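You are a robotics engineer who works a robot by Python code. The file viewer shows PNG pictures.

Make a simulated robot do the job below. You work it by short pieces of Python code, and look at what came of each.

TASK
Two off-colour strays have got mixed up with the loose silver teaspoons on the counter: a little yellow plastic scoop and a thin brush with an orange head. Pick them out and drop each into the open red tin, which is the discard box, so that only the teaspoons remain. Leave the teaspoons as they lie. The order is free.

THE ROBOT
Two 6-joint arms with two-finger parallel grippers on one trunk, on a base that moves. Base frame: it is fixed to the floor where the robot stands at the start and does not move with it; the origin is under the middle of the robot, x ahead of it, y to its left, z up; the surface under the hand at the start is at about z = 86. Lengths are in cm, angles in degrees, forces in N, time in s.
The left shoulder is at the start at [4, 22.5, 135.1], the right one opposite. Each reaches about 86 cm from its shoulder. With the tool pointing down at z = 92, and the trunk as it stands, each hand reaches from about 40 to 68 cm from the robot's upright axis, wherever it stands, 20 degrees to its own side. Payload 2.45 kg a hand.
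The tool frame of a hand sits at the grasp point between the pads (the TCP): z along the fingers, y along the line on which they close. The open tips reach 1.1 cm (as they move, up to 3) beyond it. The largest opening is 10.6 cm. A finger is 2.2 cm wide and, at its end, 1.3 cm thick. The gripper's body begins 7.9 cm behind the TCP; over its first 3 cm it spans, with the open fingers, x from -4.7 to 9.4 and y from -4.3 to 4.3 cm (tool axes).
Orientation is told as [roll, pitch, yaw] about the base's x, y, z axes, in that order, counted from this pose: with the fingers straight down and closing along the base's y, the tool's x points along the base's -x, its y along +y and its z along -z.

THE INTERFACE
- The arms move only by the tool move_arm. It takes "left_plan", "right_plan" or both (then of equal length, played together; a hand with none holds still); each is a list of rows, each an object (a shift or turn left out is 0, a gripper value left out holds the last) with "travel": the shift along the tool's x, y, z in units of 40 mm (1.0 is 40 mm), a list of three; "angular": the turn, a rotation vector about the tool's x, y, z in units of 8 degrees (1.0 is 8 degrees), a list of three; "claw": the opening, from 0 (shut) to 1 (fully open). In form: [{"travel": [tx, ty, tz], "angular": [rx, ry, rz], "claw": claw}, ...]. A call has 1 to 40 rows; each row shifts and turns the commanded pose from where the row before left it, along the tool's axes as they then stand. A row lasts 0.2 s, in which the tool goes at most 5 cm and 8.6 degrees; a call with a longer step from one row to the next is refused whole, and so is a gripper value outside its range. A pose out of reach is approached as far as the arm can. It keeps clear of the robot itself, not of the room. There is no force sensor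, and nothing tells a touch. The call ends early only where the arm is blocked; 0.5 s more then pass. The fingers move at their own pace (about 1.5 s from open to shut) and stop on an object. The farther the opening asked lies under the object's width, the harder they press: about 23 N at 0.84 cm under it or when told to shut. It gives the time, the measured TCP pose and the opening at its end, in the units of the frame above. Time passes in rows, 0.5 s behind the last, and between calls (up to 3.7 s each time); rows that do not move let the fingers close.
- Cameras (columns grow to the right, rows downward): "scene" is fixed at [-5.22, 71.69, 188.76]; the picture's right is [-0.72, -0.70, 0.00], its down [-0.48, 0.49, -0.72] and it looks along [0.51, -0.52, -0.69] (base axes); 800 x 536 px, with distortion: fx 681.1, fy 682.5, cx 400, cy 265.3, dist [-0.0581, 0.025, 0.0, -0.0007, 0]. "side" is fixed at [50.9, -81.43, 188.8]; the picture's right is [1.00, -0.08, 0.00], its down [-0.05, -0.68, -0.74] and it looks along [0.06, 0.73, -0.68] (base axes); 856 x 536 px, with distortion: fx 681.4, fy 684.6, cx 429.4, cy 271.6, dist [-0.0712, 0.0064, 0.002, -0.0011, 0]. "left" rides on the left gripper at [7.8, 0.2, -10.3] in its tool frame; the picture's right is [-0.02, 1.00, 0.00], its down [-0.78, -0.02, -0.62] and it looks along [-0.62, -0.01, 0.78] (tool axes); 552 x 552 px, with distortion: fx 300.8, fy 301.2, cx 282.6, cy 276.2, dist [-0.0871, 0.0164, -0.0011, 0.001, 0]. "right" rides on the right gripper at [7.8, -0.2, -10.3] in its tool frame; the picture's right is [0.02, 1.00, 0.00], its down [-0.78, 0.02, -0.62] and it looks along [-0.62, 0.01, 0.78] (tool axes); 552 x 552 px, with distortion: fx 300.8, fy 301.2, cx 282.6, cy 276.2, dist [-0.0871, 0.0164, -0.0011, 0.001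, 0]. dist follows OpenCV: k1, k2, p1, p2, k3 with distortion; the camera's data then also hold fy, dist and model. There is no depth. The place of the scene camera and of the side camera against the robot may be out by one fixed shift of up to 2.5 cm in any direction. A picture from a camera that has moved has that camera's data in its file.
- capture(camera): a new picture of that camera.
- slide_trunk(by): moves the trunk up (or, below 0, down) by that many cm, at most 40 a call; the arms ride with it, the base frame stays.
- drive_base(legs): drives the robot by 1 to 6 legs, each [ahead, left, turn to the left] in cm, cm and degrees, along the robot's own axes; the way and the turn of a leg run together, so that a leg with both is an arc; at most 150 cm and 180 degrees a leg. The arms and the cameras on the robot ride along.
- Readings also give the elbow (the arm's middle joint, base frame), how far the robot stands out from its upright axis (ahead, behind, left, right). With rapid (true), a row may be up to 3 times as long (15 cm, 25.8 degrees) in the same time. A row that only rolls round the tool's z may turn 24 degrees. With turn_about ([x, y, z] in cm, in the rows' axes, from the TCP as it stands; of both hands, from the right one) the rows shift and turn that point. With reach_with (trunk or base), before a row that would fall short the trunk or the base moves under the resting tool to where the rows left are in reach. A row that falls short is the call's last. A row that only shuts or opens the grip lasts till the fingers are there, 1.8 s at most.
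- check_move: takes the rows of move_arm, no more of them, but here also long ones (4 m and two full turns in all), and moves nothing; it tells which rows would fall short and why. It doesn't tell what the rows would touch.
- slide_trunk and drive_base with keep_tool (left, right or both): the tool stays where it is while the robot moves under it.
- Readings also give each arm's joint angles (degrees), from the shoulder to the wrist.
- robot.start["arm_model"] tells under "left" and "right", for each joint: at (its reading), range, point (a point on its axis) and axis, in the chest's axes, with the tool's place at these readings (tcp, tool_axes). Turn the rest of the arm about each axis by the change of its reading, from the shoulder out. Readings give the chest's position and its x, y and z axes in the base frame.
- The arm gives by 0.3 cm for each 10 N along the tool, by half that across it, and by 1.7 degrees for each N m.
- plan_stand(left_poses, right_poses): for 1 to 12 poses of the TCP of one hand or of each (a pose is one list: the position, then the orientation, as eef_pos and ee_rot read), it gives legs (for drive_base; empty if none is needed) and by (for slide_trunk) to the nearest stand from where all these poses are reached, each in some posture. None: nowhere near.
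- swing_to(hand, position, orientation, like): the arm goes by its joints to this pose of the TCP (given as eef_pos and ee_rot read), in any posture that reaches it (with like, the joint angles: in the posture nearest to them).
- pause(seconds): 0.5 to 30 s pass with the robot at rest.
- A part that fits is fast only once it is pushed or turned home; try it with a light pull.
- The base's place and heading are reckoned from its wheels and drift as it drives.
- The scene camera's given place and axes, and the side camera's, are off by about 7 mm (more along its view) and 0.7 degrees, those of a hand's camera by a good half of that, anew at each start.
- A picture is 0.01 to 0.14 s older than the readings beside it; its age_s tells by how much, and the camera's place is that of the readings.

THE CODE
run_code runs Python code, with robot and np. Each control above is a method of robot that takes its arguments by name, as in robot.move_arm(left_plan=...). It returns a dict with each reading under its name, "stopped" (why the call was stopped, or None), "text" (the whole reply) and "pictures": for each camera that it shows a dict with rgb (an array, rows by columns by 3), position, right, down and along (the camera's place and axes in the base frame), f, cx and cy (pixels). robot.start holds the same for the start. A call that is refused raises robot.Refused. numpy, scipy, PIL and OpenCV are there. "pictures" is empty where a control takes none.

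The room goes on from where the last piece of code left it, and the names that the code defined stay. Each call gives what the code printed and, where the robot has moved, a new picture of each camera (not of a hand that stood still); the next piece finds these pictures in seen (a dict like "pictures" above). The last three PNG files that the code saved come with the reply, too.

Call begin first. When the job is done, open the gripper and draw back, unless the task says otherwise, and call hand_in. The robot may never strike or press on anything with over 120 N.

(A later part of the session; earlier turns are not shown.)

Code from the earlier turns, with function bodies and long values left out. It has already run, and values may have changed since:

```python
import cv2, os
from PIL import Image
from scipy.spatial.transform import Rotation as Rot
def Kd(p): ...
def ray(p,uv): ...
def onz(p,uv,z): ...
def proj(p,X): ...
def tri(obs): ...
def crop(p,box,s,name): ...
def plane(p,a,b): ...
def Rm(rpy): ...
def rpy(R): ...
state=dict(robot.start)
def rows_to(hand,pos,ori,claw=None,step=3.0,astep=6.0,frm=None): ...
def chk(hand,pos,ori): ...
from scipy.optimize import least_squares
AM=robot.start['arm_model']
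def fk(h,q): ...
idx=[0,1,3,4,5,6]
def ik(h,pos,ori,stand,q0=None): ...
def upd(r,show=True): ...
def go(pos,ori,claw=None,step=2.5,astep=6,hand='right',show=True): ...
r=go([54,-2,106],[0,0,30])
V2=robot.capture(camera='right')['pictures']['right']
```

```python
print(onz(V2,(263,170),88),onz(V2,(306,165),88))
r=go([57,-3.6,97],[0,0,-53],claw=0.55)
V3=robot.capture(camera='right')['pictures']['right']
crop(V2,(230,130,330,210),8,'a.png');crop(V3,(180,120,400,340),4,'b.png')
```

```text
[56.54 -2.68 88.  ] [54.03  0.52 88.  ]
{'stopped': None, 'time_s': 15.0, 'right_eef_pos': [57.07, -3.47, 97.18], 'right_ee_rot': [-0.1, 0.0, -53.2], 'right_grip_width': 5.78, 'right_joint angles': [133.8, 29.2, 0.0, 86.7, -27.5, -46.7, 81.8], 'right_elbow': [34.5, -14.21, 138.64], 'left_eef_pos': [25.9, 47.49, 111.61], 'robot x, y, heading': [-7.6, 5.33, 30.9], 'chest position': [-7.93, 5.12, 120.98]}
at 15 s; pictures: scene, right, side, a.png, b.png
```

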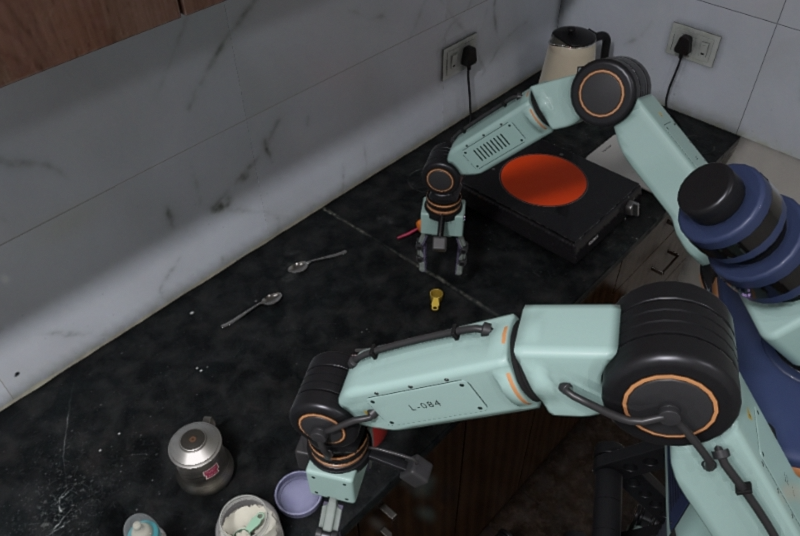

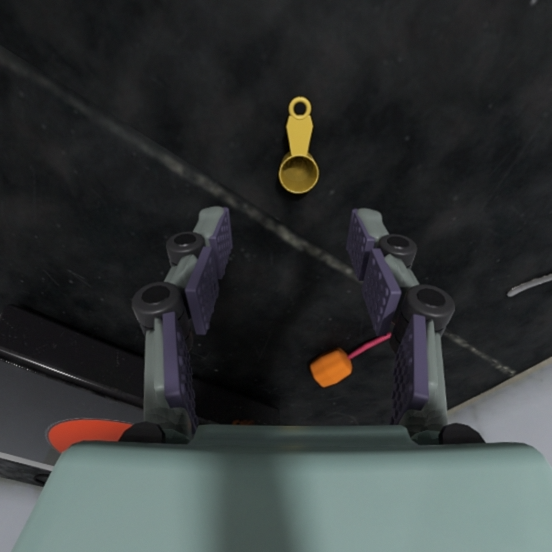

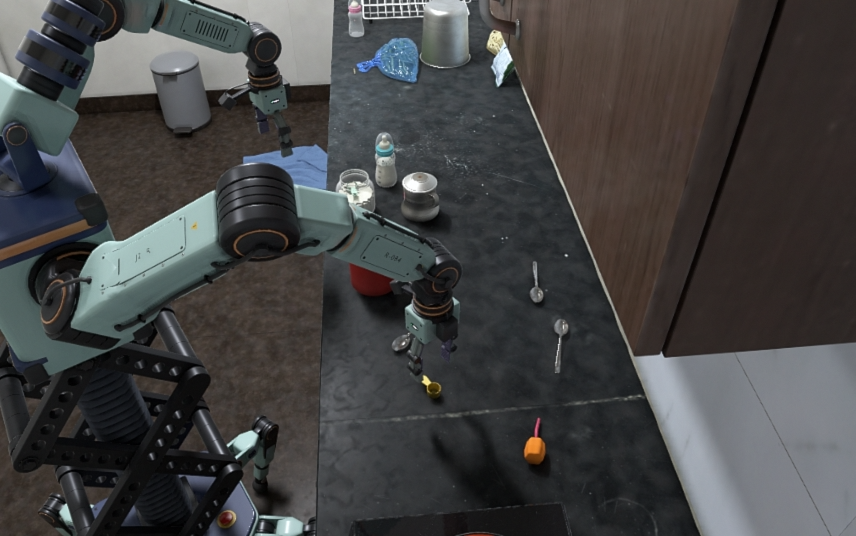

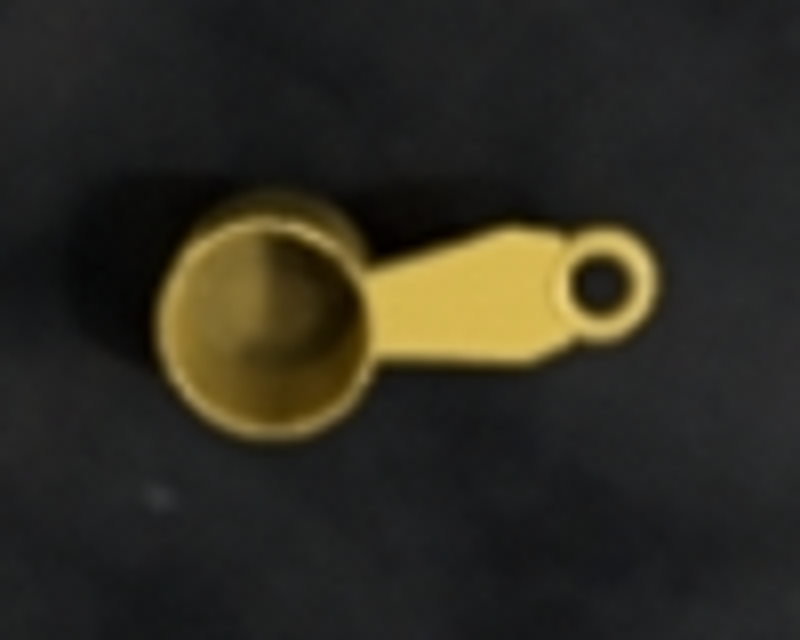

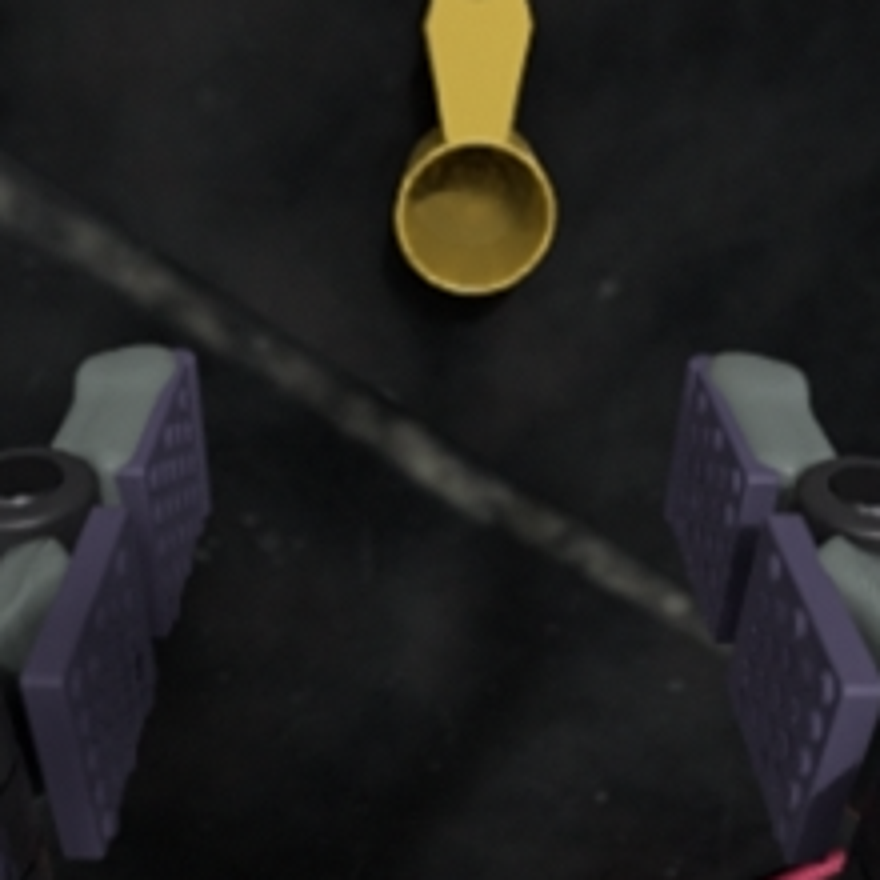

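```python
b2=(230+266/8-.5,130+328/8-.5);b3=(180+475/4-.5,120+217/4-.5)
print('bowl',tri([(V2,b2),(V3,b3)]))
print('ring',tri([(V2,(230+603/8-.5,130+284/8-.5)),(V3,(299.5,107))]))
print('speck',tri([(V2,(230+158/8-.5,130+497/8-.5)),(V3,(180+608/4-.5,120+288/4-.5))]))
for z in (87.5,88,88.5): print(z,onz(V3,b3,z),onz(V2,b2,z),np.linalg.norm(onz(V3,(180+395/4,174),z)-onz(V3,(180+557/4,174),z)))
def tool(X): return Rm(state['right_ee_rot']).T@(np.array(X)-state['right_eef_pos'])
def world(x): return Rm(state['right_ee_rot'])@np.array(x)+state['right_eef_pos']
# finger tips: pad's far corners on the planes y=+-w/2
def onY(p,uv,y):
    o,v=ray(p,uv);o=tool(o);v=Rm(state['right_ee_rot']).T@v;return o+v*(y-o[1])/v[1]
w=state['right_grip_width']/2
print(onY(V3,(180+193/4,120+352/4),-w),onY(V3,(180+211/4,120+505/4),-w),onY(V3,(180+691/4,120+358/4),w),onY(V3,(180+666/4,120+510/4),w))
print(proj(V3,[world([1.1,-w,2.5]),world([1.1,w,2.5]),world([-1.1,-w,2.5]),world([-1.1,w,2.5])]), (180+193/4,120+352/4),(180+691/4,120+358/4),(180+211/4,120+505/4),(180+666/4,120+510/4))
```

```text
bowl (array([57.42, -2.51, 86.28]), [0.26, 0.26])
ring (array([54.8 ,  0.85, 85.91]), [0.23, 0.23])
speck (array([60.82, -2.41, 84.59]), [0.28, 0.28])
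87.5 [57.37 -2.27 87.5 ] [56.75 -2.62 87.5 ] 2.716652901416801
88 [57.24 -2.15 88.  ] [56.59 -2.68 88.  ] 2.64842957390759
88.5 [57.11 -2.03 88.5 ] [56.43 -2.74 88.5 ] 2.5802062463983724
[ 0.91 -2.89  4.02] [-1.61 -2.89  4.32] [2.13 2.89 1.57] [0.25 2.89 1.5 ]
[[223.28 218.48]
 [345.6  220.79]
 [227.4  256.96]
 [339.29 258.88]] (228.25, 208.0) (352.75, 209.5) (232.75, 246.25) (346.5, 247.5)
at 15 s; pictures: none, as the robot has not moved
```

```python
views=[]
def snap():
    r=robot.capture(camera='right');upd(r,False) if 'right_eef_pos' in r else None
    p=r['pictures']['right'];p=dict(p);p['tcp']=np.array(state['right_eef_pos']);p['R']=Rm(state['right_ee_rot']);return p
views.append(snap())
for pos,ori in [([60,-7,98],[0,0,-53]),([57,-3,98],[0,15,-53]),([57,-3,98],[0,-15,-20]),([57,-3,98],[15,0,20]),([57,-5,98],[-10,0,70]),([55,0,99],[0,0,-10]),([57,-2.5,94],[0,0,-53])]:
    r=go(pos,ori,show=False)
    if r is None: continue
    upd(robot.pause(seconds=0.5),False)
    views.append(snap());print(state['right_eef_pos'],state['right_ee_rot'])
im=np.vstack([np.hstack([v['rgb'] for v in views[:4]]),np.hstack([v['rgb'] for v in (views[4:]+views)[:4]])]);Image.fromarray(im).save('a.png')
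```

```text
[59.91, -7.21, 97.93] [0.5, 0.1, -53.0]
[57.01, -2.92, 97.9] [-0.2, 14.7, -52.8]
[57.01, -2.95, 97.94] [0.1, -15.0, -20.1]
[56.95, -3.02, 97.93] [15.2, -0.1, 20.2]
[56.84, -5.02, 98.16] [-10.0, 0.1, 69.7]
[55.17, 0.18, 98.92] [-0.3, 0.3, -9.8]
[56.98, -2.79, 94.07] [0.4, 0.1, -53.0]
at 33 s; pictures: scene, right, side
```

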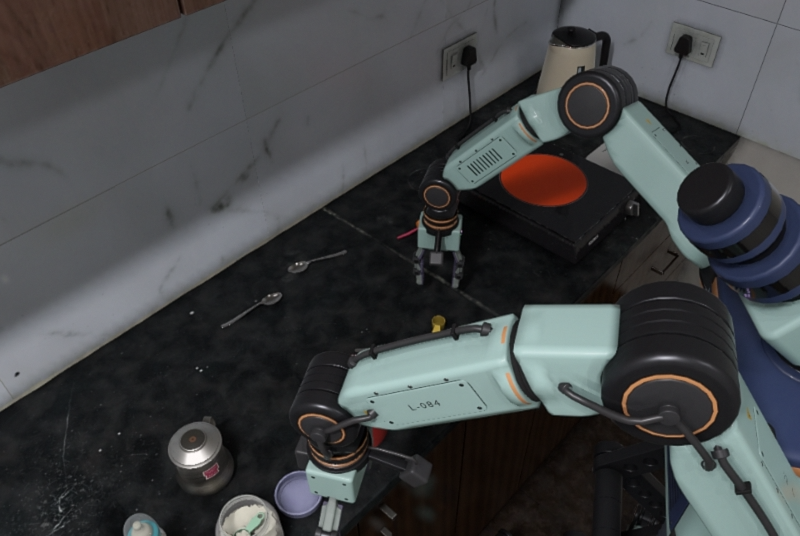

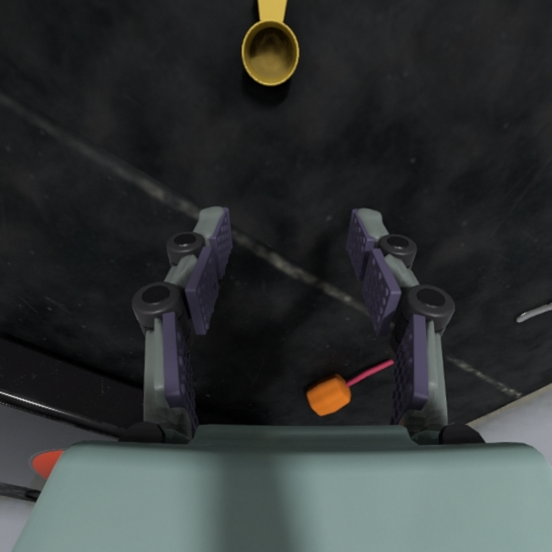

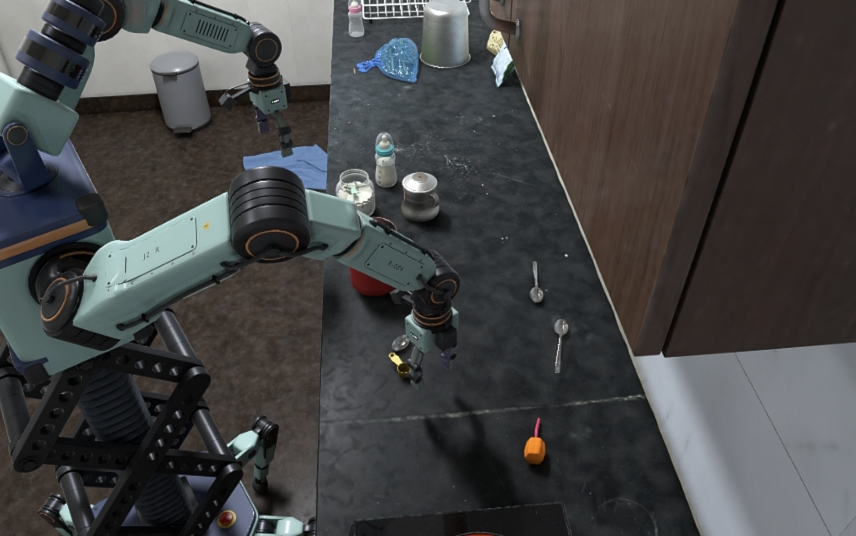

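```python
im=np.vstack([np.hstack([v['rgb'][:440] for v in views[:4]]),np.hstack([v['rgb'][:440] for v in views[4:8]])]);Image.fromarray(im).resize((1656,660)).save('views.png')
crop(seen['side'],(340,280,500,420),6,'s.png')
print(os.getcwd(),len(views))
```

```text
/workdir/runs/start0 8
at 33 s; pictures: views.png, s.png
```

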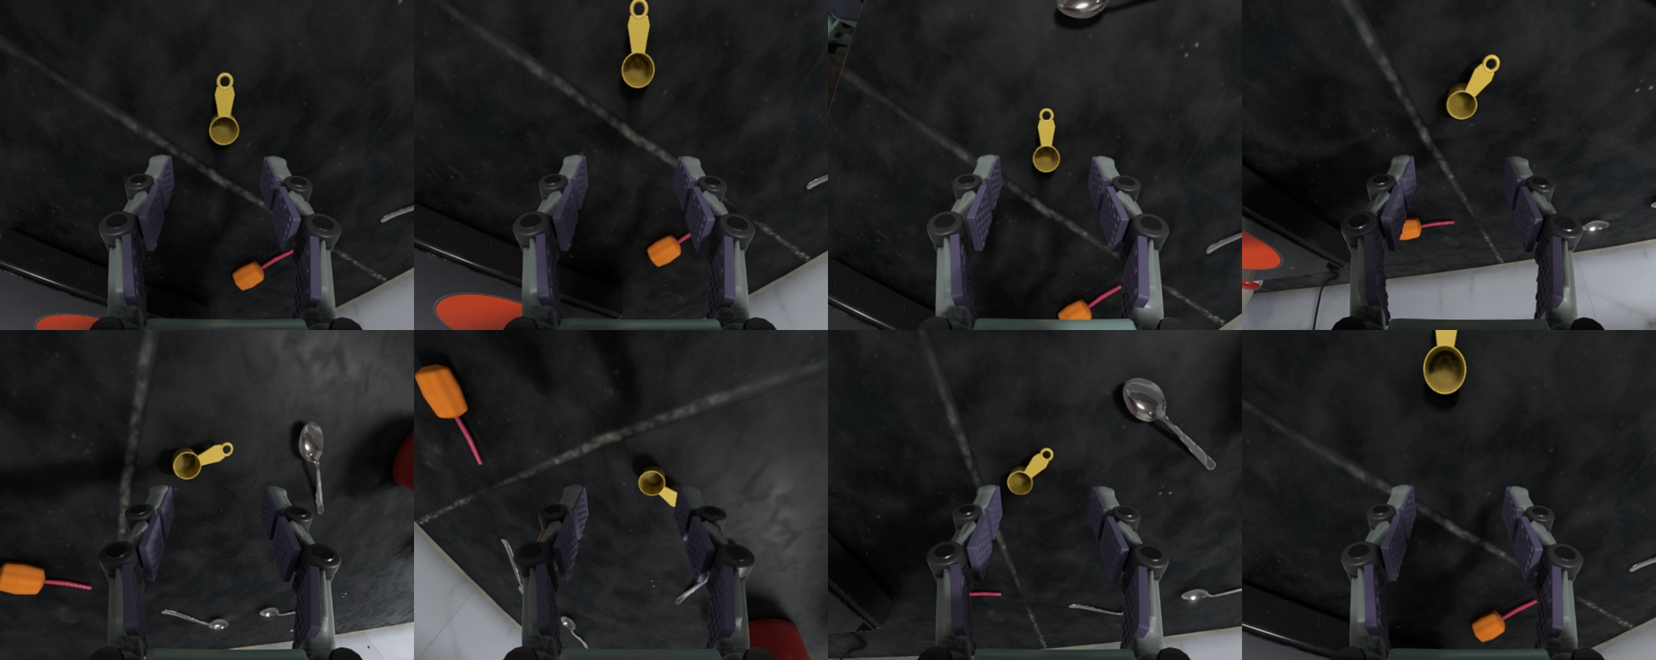

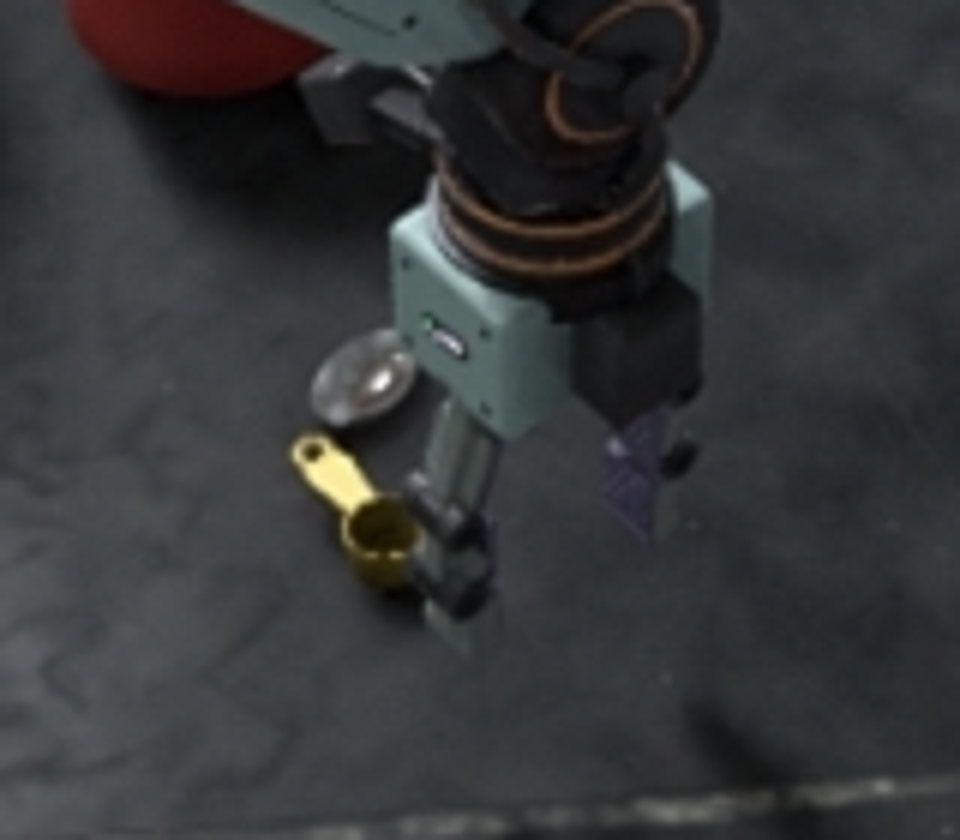

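```python
def ymask(rgb):
    h=cv2.cvtColor(rgb,cv2.COLOR_RGB2HSV);return ((h[...,0]>17)&(h[...,0]<35)&(h[...,1]>110)&(h[...,2]>55)).astype(np.uint8)
tiles=[]
allv=[V2]+views[:7]
cs=[]
for v in allv:
    m=ymask(v['rgb']);n,l,st,c=cv2.connectedComponentsWithStats(m);i=1+np.argmax(st[1:,4]);x,y,w_,h_,_=st[i]
    cx,cy=x+w_//2,y+h_//2;box=(cx-65,cy-65,cx+65,cy+65);cs.append(box)
    tiles.append(np.array(Image.fromarray(v['rgb']).crop(box).resize((390,390),Image.BICUBIC)))
    # ring hole
    mm=(l==i).astype(np.uint8);cn,hi=cv2.findContours(mm,cv2.RETR_CCOMP,cv2.CHAIN_APPROX_NONE)
    dt=cv2.distanceTransform(cv2.drawContours(np.zeros_like(mm),[max(cn,key=len)],-1,1,-1),cv2.DIST_L2,5)
    yy,xx=np.where(dt>dt.max()-1.5)
    print(box,'bowl',round(xx.mean(),1),round(yy.mean(),1),'holes',[(c_[:,0].mean(0).round(1),len(c_)) for c_,h in zip(cn,hi[0]) if h[3]>=0 and len(c_)>6])
Image.fromarray(np.vstack([np.hstack(tiles[:4]),np.hstack(tiles[4:])])).save('t.png')
```

```text
(np.int32(216), np.int32(105), np.int32(346), np.int32(235)) bowl 263.5 170.3 holes [(array([304.5, 165.1]), 18), (array([310., 163.]), 8), (array([268.6, 167.7]), 45)]
(np.int32(233), np.int32(80), np.int32(363), np.int32(210)) bowl 298.4 172.8 holes [(array([296.5, 192. ]), 14), (array([298.5, 163.8]), 73), (array([299.5, 108.3]), 36)]
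(np.int32(234), np.int32(-6), np.int32(364), np.int32(124)) bowl 298.1 92.7 holes [(array([298.7,  84.6]), 100), (array([299.5,  11.5]), 44)]
(np.int32(226), np.int32(122), np.int32(356), np.int32(252)) bowl 290.4 211.4 holes [(array([290.5, 203. ]), 70), (array([290.7, 153.9]), 30)]
(np.int32(243), np.int32(51), np.int32(373), np.int32(181)) bowl 293.6 137.7 holes [(array([299.4, 129.7]), 49), (array([331.9,  84.6]), 36)]
(np.int32(206), np.int32(109), np.int32(336), np.int32(239)) bowl 249.2 180.2 holes [(array([252.6, 174.7]), 66), (array([249., 163.]), 8), (array([301.7, 158.7]), 27), (array([308.4, 154.3]), 11)]
(np.int32(260), np.int32(146), np.int32(390), np.int32(276)) bowl 316.9 203.7 holes [(array([320. , 202.3]), 68)]
(np.int32(204), np.int32(123), np.int32(334), np.int32(253)) bowl 256.1 202.6 holes [(array([261.9, 197.7]), 48), (array([291.1, 165.8]), 27)]
at 33 s; pictures: t.png
```

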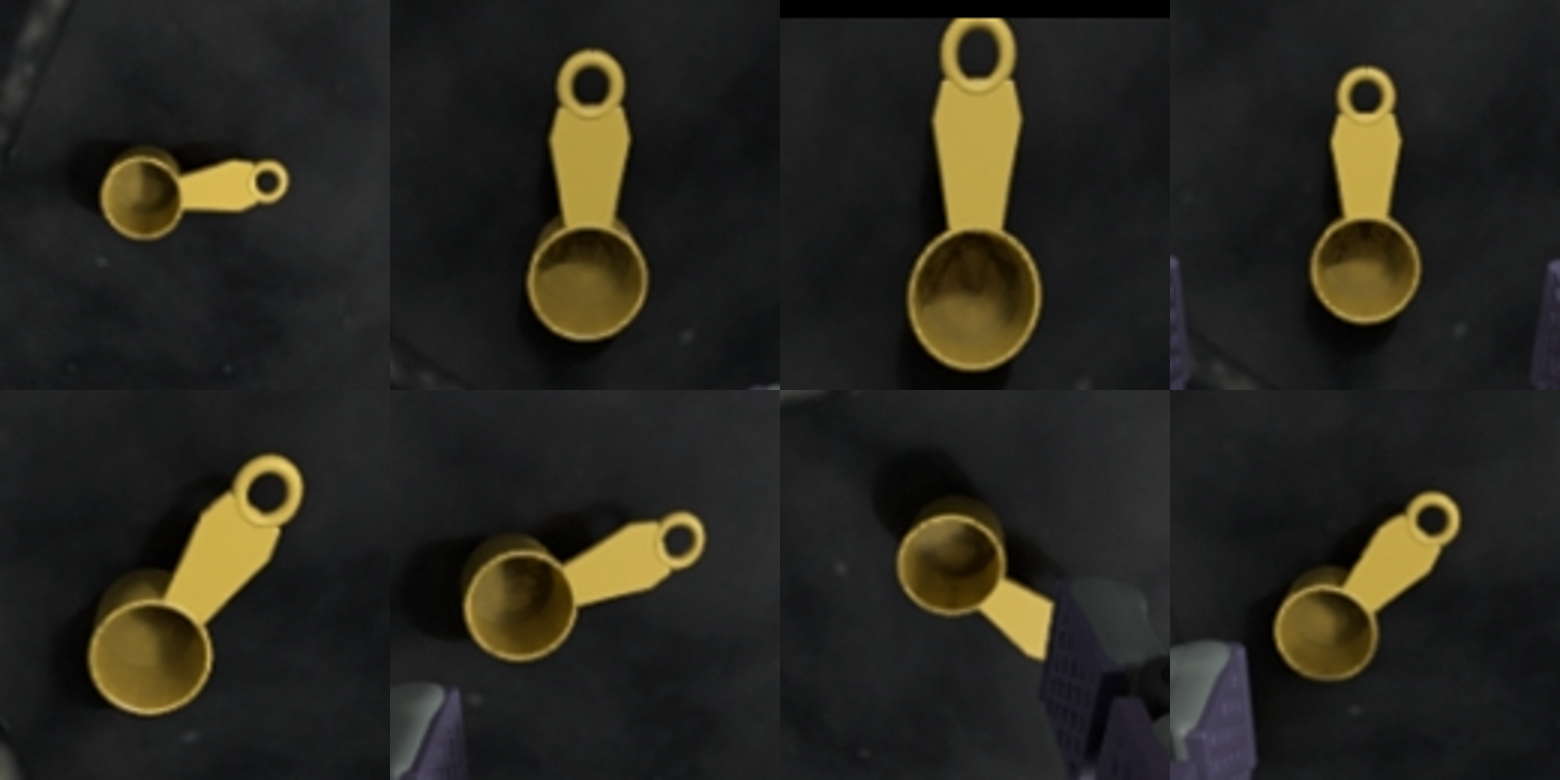

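```python
def T(i,x,y): return (cs[i][0]+(x-390*(i%4))/3-.5,cs[i][1]+(y-390*(i//4))/3-.5)
obs={'bowl':[(0,T(0,142,198)),(1,T(1,588,283)),(2,T(2,975,299)),(3,T(3,1365,271)),(4,T(4,151,657)),(5,T(5,520,605)),(6,T(6,951,564)),(7,T(7,1326,633))],
'ring':[(0,T(0,268,181)),(1,T(1,591,85)),(2,T(2,978,53)),(3,T(3,1366,96)),(4,T(4,268,491)),(5,T(5,679,540)),(7,T(7,1433,519))],
'speck':[(0,T(0,102,261)),(1,T(1,686,337)),(2,T(2,1084,385)),(3,T(3,1456,329)),(5,T(5,460,731)),(6,T(6,840,568)),(7,T(7,1368,728))]}
# brush handle tip and head centre by colour
def brush(v):
    h=cv2.cvtColor(v['rgb'],cv2.COLOR_RGB2HSV)
    mo=((h[...,0]>=8)&(h[...,0]<=18)&(h[...,1]>170)&(h[...,2]>60)).astype(np.uint8)
    mp=((h[...,0]>=160)&(h[...,0]<=176)&(h[...,1]>120)&(h[...,2]>70)).astype(np.uint8)
    n,l,st,c=cv2.connectedComponentsWithStats(mo)
    if n<2: return None
    i=1+np.argmax(st[1:,4]);hc=c[i];ho=(l==i)
    n,l,st,c=cv2.connectedComponentsWithStats(mp)
    js=[j for j in range(1,n) if st[j,4]>15]
    if not js: return hc,None,ho
    j=min(js,key=lambda j:np.linalg.norm(c[j]-hc));yy,xx=np.where(l==j);d=np.hypot(xx-hc[0],yy-hc[1]);k=d>d.max()-2
    return hc,np.array([xx[k].mean(),yy[k].mean()]),ho
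for i,v in enumerate(allv):
    b=brush(v);print(i,b[:2] if b else None)
obs['head']=[(i,tuple(brush(allv[i])[0])) for i in (0,1,2,6)]
obs['tip']=[(i,tuple(brush(allv[i])[1])) for i in (4,5,6)]
def corr(p,c):
    B=np.array([p['right'],p['down'],p['along']]).T
    B2=B@Rot.from_rotvec(np.radians(c[3:6])).as_matrix()
    q=dict(p);q['position']=np.array(p['position'])+B@c[:3];q['right'],q['down'],q['along']=B2.T;return q
names=list(obs)
X0=np.concatenate([tri([(allv[i],uv) for i,uv in obs[n]])[0] for n in names])
def res(x):
    c=x[:6];out=[c[:3]/0.3,c[3:]/0.4];cv=[corr(v,c) for v in allv]
    for k,n in enumerate(names):
        for i,uv in obs[n]: out.append((proj(cv[i],x[6+3*k:9+3*k])[0]-uv)/1.5)
    return np.concatenate(out)
s=least_squares(res,np.r_[np.zeros(6),X0],loss='soft_l1');CC=s.x[:6]
print(CC,dict(zip(names,s.x[6:].reshape(-1,3))));print((s.fun[6:]*1.5).round(1));print(np.sqrt(np.diag(np.linalg.inv(s.jac.T@s.jac))))
v=corr(views[7],CC)
print(onY(v,(228.25,208),-w),onY(v,(232.75,246.25),-w),onY(v,(352.75,209.5),w),onY(v,(346.5,247.5),w))
```

```text
0 (array([ 81.78, 234.78]), array([118.7, 253.6]))
1 (array([331.08, 368.2 ]), array([389.38, 334.12]))
2 (array([333.36, 334.7 ]), array([367.5, 312. ]))
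3 (array([330.34, 414.74]), array([389.7, 381.8]))
4 (array([225.31, 306.16]), array([281.88, 296.  ]))
5 (array([ 28.11, 332.03]), array([120.1, 343.8]))
6 (array([36.06, 81.73]), array([ 88.33, 178.22]))
7 None
[-0.2   0.3   0.24 -0.05 -0.5   0.03] {'bowl': array([57.32, -2.78, 87.52]), 'ring': array([54.81,  0.36, 87.6 ]), 'speck': array([60.61, -2.74, 85.8 ]), 'head': array([ 74.19, -17.4 ,  87.49]), 'tip': array([ 75.9 , -10.06,  86.78])}
[  0.    0.1   0.   -0.4  -0.2   0.5   0.5   0.9  -1.2  -1.1   0.9  -0.1
  -0.9   1.1  -0.1  -0.3  -0.2   0.6   0.2  -0.1   0.1  -0.1   0.3   1.4
  -0.8  -0.9   1.1   0.1  -0.1  -0.1  -0.2   0.2   0.7  -0.3  -0.1   1.1
   1.6   1.7   5.6 -11.   -0.5   0.9  -4.3  -6.   -0.9  -0.6   0.   -0.6
  -0.    0.3  -0.    0.6  -0.5  -0.1   0.6  -0.6  -0.8   0.2]
[0.15 0.17 0.16 0.28 0.35 0.3  0.07 0.06 0.27 0.07 0.07 0.25 0.12 0.08
 0.41 0.37 0.21 0.41 0.52 0.14 0.47]
[ 0.9  -2.89  3.19] [-1.44 -2.89  3.38] [1.55 2.89 1.95] [-0.43  2.89  1.9 ]
at 33 s; pictures: none, as the robot has not moved
```

```python
def scoop(v):
    m=ymask(v['rgb']);n,l,st,c=cv2.connectedComponentsWithStats(m);i=1+np.argmax(st[1:,4])
    mm=(l==i).astype(np.uint8);cn,hi=cv2.findContours(mm,cv2.RETR_EXTERNAL,cv2.CHAIN_APPROX_NONE)
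    f=cv2.drawContours(np.zeros_like(mm),[max(cn,key=len)],-1,1,-1)
    dt=cv2.distanceTransform(f,cv2.DIST_L2,5);yy,xx=np.where(dt>dt.max()-1.5);b=np.array([xx.mean(),yy.mean()])
    yy,xx=np.where(f);d=np.hypot(xx-b[0],yy-b[1]);k=d>d.max()-4
    vc=corr(v,CC);B=onz(vc,b,87.55);E=onz(vc,(xx[k].mean(),yy[k].mean()),87.55)
    return B,E,np.degrees(np.arctan2(*(B-E)[1::-1]))
B,E,yw=scoop(views[7]);print(B,E,yw)
go([B[0],B[1],94],[0,0,-52],claw=0.47)
upd(robot.pause(seconds=0.5),False)
v=snap();print(scoop(v))
```

```text
[51.88  2.48 87.55] [50.84  4.07 87.55] -57.04413760227855
{'stopped': None, 'time_s': 34.2, 'right_eef_pos': [52.06, 2.45, 93.93], 'right_ee_rot': [-0.1, -0.5, -52.3], 'right_grip_width': 4.96, 'right_joint angles': [131.7, 18.5, 0.0, 95.5, -21.4, -36.5, 86.6], 'right_elbow': [33.74, -8.32, 139.21], 'left_eef_pos': [25.96, 47.56, 111.65], 'robot x, y, heading': [-7.6, 5.32, 30.9], 'chest position': [-7.91, 5.03, 121.0]}
(array([51.85,  2.5 , 87.55]), array([49.37,  6.13, 87.55]), np.float64(-55.75900668683928))
at 35 s; pictures: scene, right, side
```

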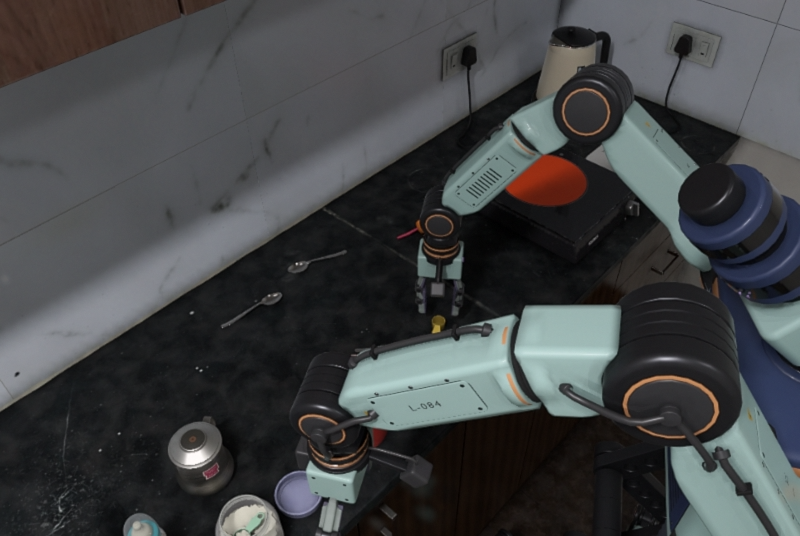

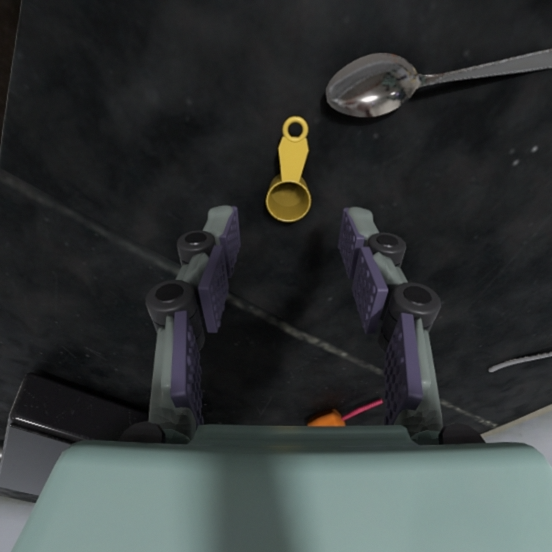

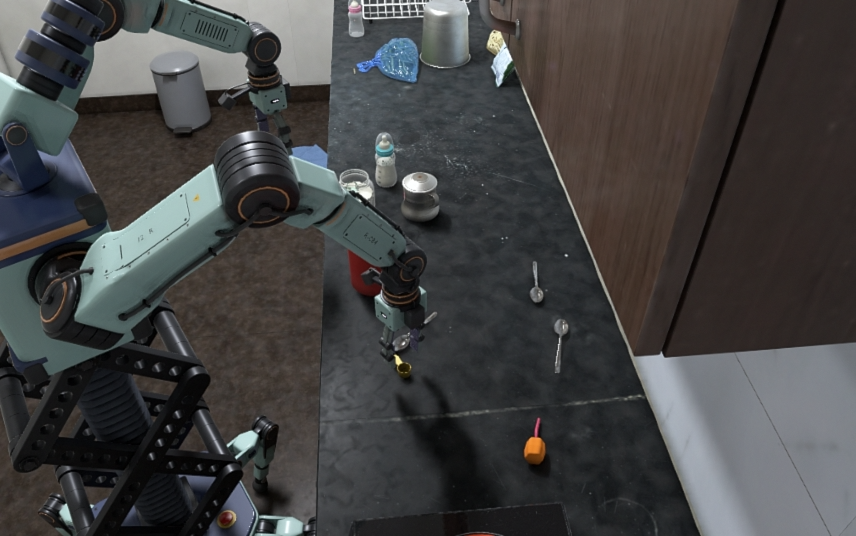

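```python
go([51.8,2.45,90.8],[0,0,-55],step=1.2)
v=snap();B,E,yw=scoop(v);print(B,E,yw,tool(B))
if np.linalg.norm(B[:2]-[51.85,2.5])<0.5:
    go([51.8,2.45,89.15],[0,0,-55],step=0.6)
    v=snap();B,E,yw=scoop(v);print(B,E,yw,tool(B))
crop(v,(170,120,410,360),4,'g1.png');crop(robot.capture(camera='side')['pictures']['side'],(350,310,470,410),8,'g2.png')
```

```text
{'stopped': None, 'time_s': 35.8, 'right_eef_pos': [51.82, 2.5, 90.82], 'right_ee_rot': [-0.1, -0.2, -54.6], 'right_grip_width': 4.96, 'right_joint angles': [127.3, 18.1, 0.0, 94.6, -20.6, -33.2, 88.6], 'right_elbow': [34.65, -7.32, 137.25], 'left_eef_pos': [25.93, 47.58, 111.66], 'robot x, y, heading': [-7.6, 5.33, 30.9], 'chest position': [-7.94, 5.05, 121.0]}
[51.95  2.66 87.55] [49.51  6.28 87.55] -56.001806795756615 [0.07 0.2  3.27]
{'stopped': None, 'time_s': 36.8, 'right_eef_pos': [51.86, 2.53, 89.14], 'right_ee_rot': [0.0, -0.2, -55.2], 'right_grip_width': 4.96, 'right_joint angles': [124.9, 17.9, 0.0, 93.7, -20.1, -31.5, 88.7], 'right_elbow': [35.55, -6.77, 136.35], 'left_eef_pos': [25.96, 47.57, 111.65], 'robot x, y, heading': [-7.6, 5.33, 30.9], 'chest position': [-7.91, 5.03, 121.0]}
[51.91  2.75 87.55] [49.47  6.32 87.55] -55.562696259591114 [0.16 0.17 1.59]
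at 37 s; pictures: scene, right, side, g1.png, g2.png
```

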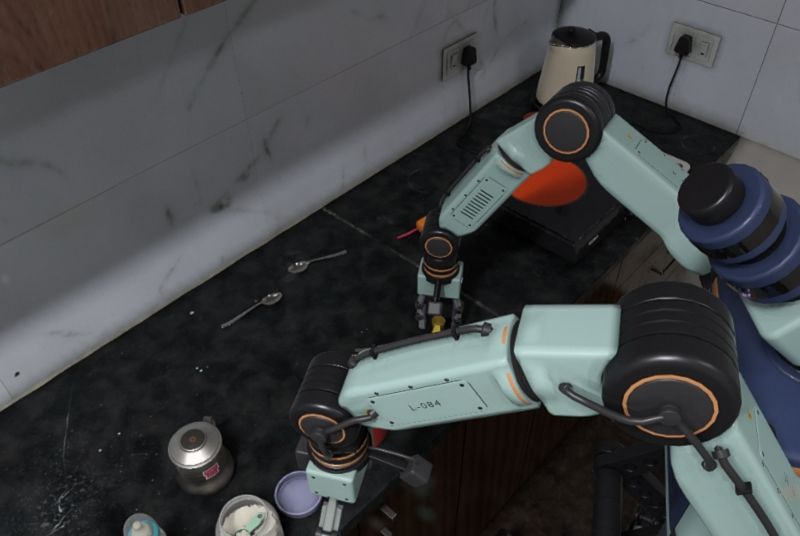

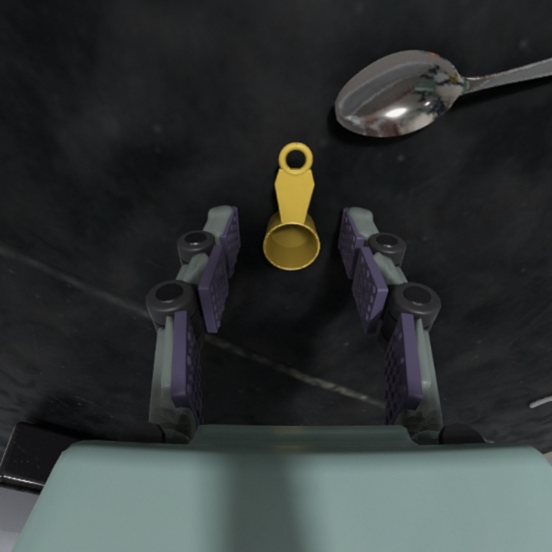

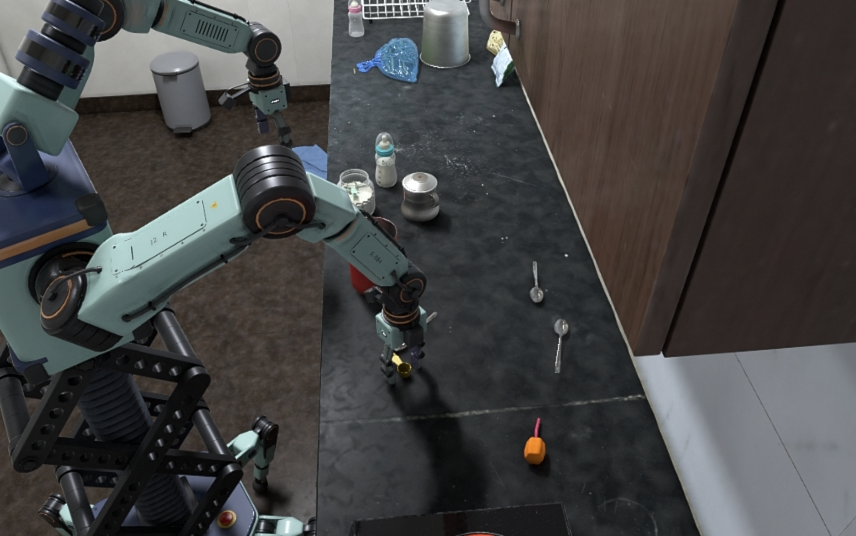

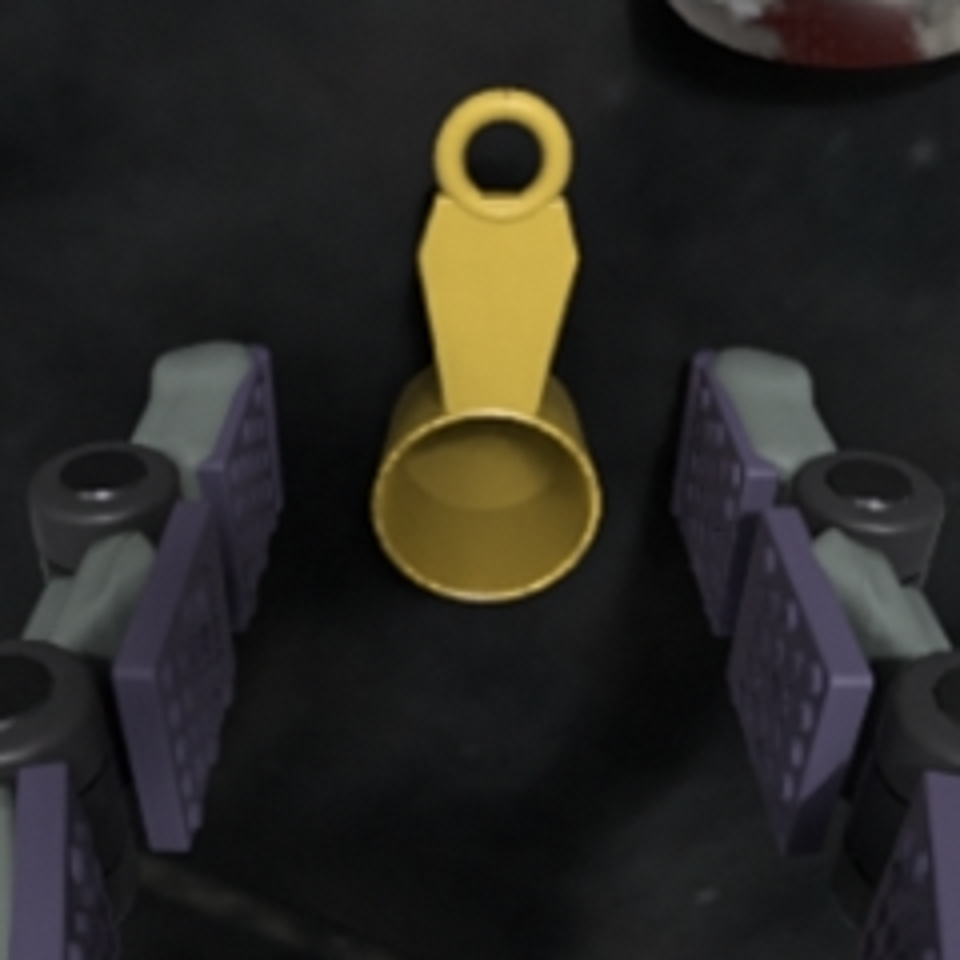

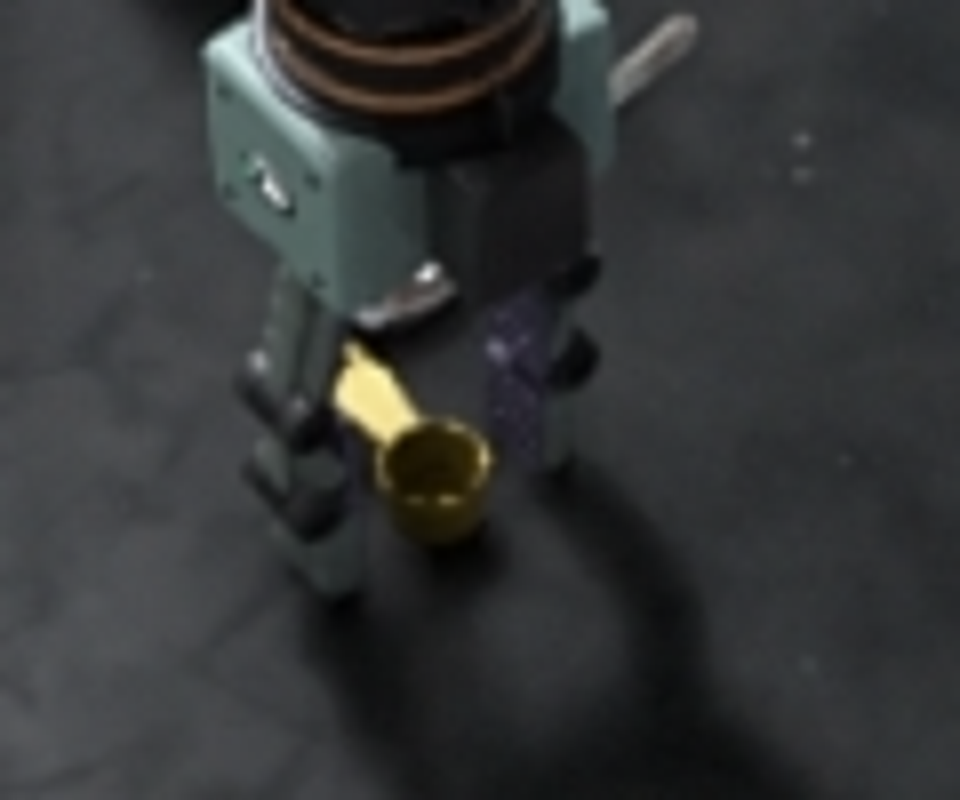

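```python
upd(robot.move_arm(right_plan=[{'claw':0.32},{'claw':0.18},{},{}]))
p=np.array(state['right_eef_pos'])
go([p[0],p[1],95],state['right_ee_rot'],step=1.2)
crop(snap(),(170,120,410,360),4,'g1.png')
```

```text
{'stopped': None, 'time_s': 38.1, 'right_eef_pos': [51.85, 2.53, 89.13], 'right_ee_rot': [-0.2, 0.3, -55.3], 'right_grip_width': 2.41, 'right_joint angles': [124.8, 18.2, 0.0, 93.5, -19.4, -31.7, 87.7], 'right_elbow': [35.57, -6.95, 136.39], 'left_eef_pos': [25.95, 47.58, 111.65], 'robot x, y, heading': [-7.6, 5.33, 31.0], 'chest position': [-7.92, 5.05, 121.0]}
{'stopped': None, 'time_s': 39.7, 'right_eef_pos': [51.52, 2.78, 94.98], 'right_ee_rot': [-0.2, 0.3, -55.3], 'right_grip_width': 2.41, 'right_joint angles': [133.5, 18.6, 0.0, 96.3, -20.6, -37.8, 89.0], 'right_elbow': [33.5, -8.46, 140.02], 'left_eef_pos': [25.94, 47.57, 111.65], 'robot x, y, heading': [-7.6, 5.33, 30.9], 'chest position': [-7.92, 5.04, 121.0]}
at 40 s; pictures: scene, right, side, g1.png
```

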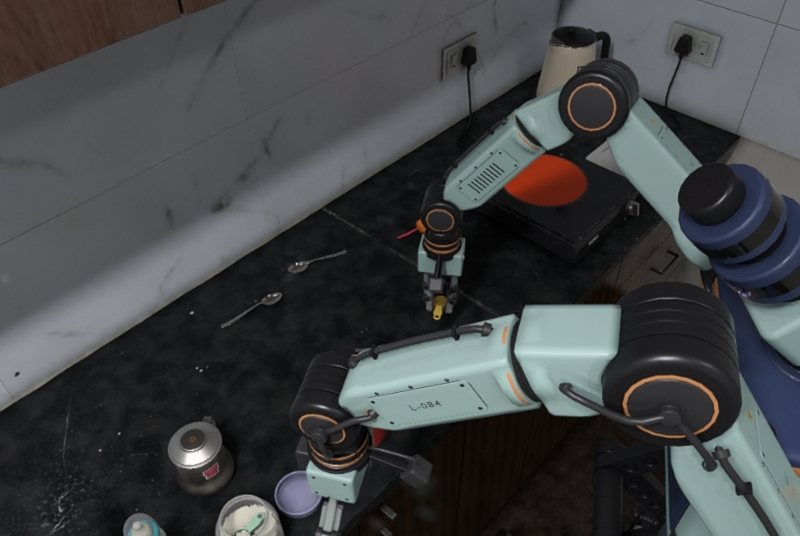

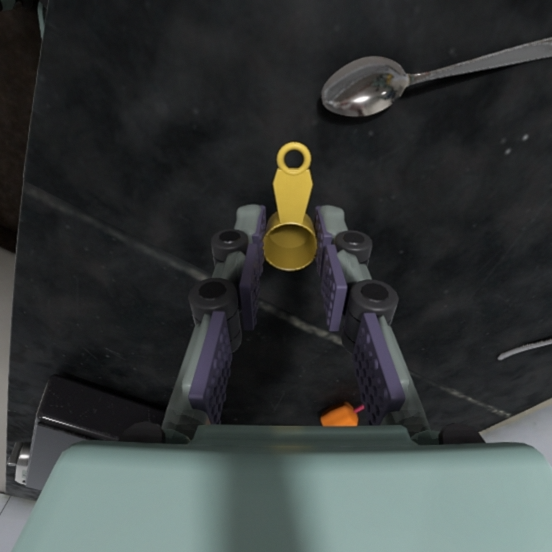

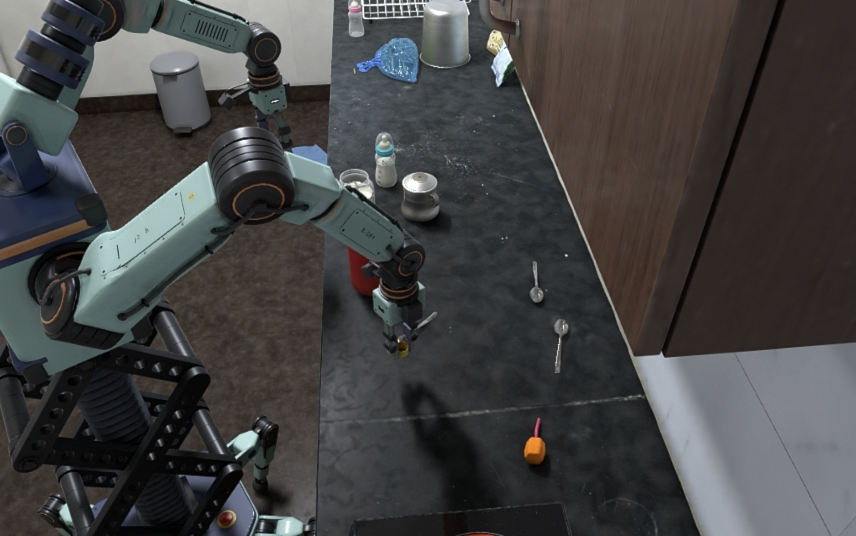

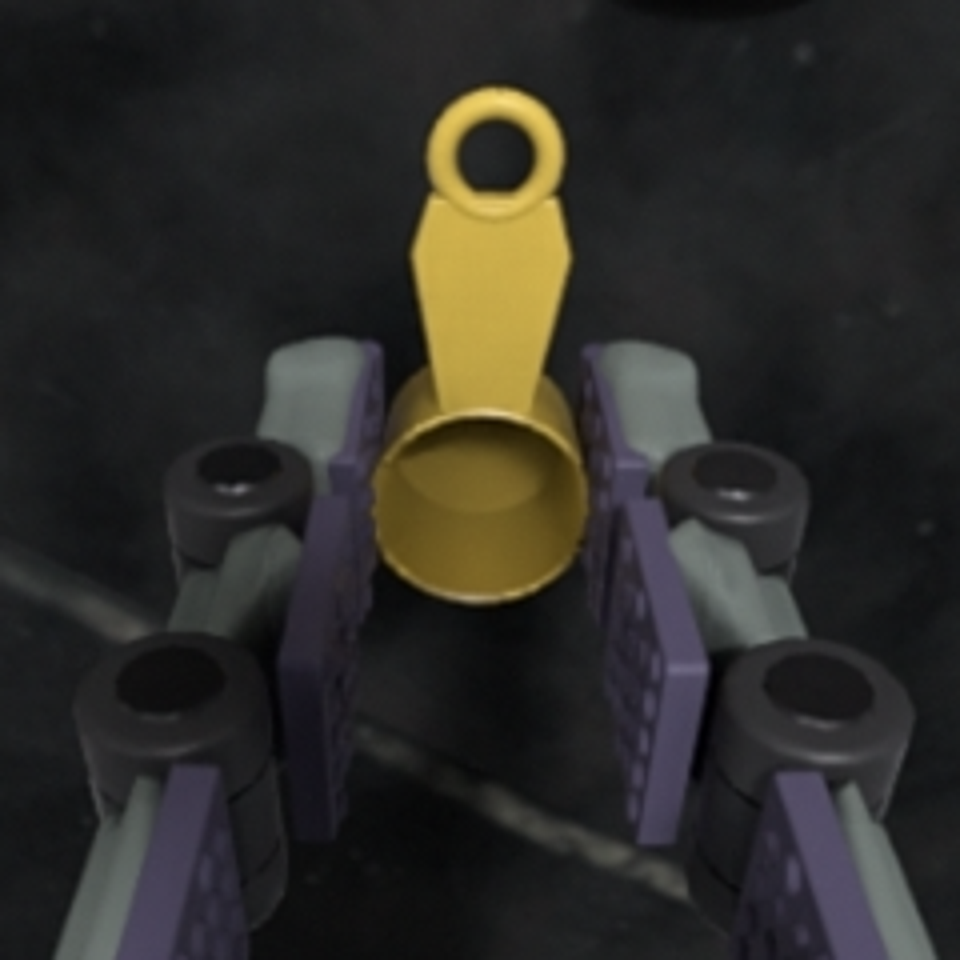

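```python
go([51.5,4,108],[0,0,-20])
go([48,20,108],[0,0,30])
W1=snap()
go([47.5,29,108],[0,0,30])
W2=snap()
Image.fromarray(np.hstack([W1['rgb'],W2['rgb']])).save('w.png')
```

```text
{'stopped': None, 'time_s': 41.4, 'right_eef_pos': [51.55, 3.85, 108.17], 'right_ee_rot': [0.3, -0.1, -20.2], 'right_grip_width': 2.41, 'right_joint angles': [148.2, 15.9, 0.0, 94.3, -16.6, -53.8, 52.4], 'right_elbow': [28.33, -10.09, 145.93], 'left_eef_pos': [25.95, 47.56, 111.65], 'robot x, y, heading': [-7.6, 5.33, 30.9], 'chest position': [-7.92, 5.03, 121.0]}
{'stopped': None, 'time_s': 43.8, 'right_eef_pos': [48.02, 20.01, 107.72], 'right_ee_rot': [-0.3, 0.2, 30.2], 'right_grip_width': 2.41, 'right_joint angles': [139.0, -9.2, 0.0, 80.2, 7.8, -58.9, 2.9], 'right_elbow': [24.67, 4.48, 143.43], 'left_eef_pos': [25.93, 47.57, 111.66], 'robot x, y, heading': [-7.6, 5.33, 30.9], 'chest position': [-7.94, 5.03, 121.0]}
{'stopped': None, 'time_s': 45.2, 'right_eef_pos': [47.54, 29.03, 107.97], 'right_ee_rot': [0.0, -0.2, 30.1], 'right_grip_width': 2.41, 'right_joint angles': [129.9, -16.7, 0.0, 60.7, 11.4, -68.2, 9.6], 'right_elbow': [24.57, 9.15, 138.6], 'left_eef_pos': [25.96, 47.59, 111.64], 'robot x, y, heading': [-7.6, 5.33, 30.9], 'chest position': [-7.91, 5.06, 121.0]}
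at 45 s; pictures: scene, right, side, w.png
```

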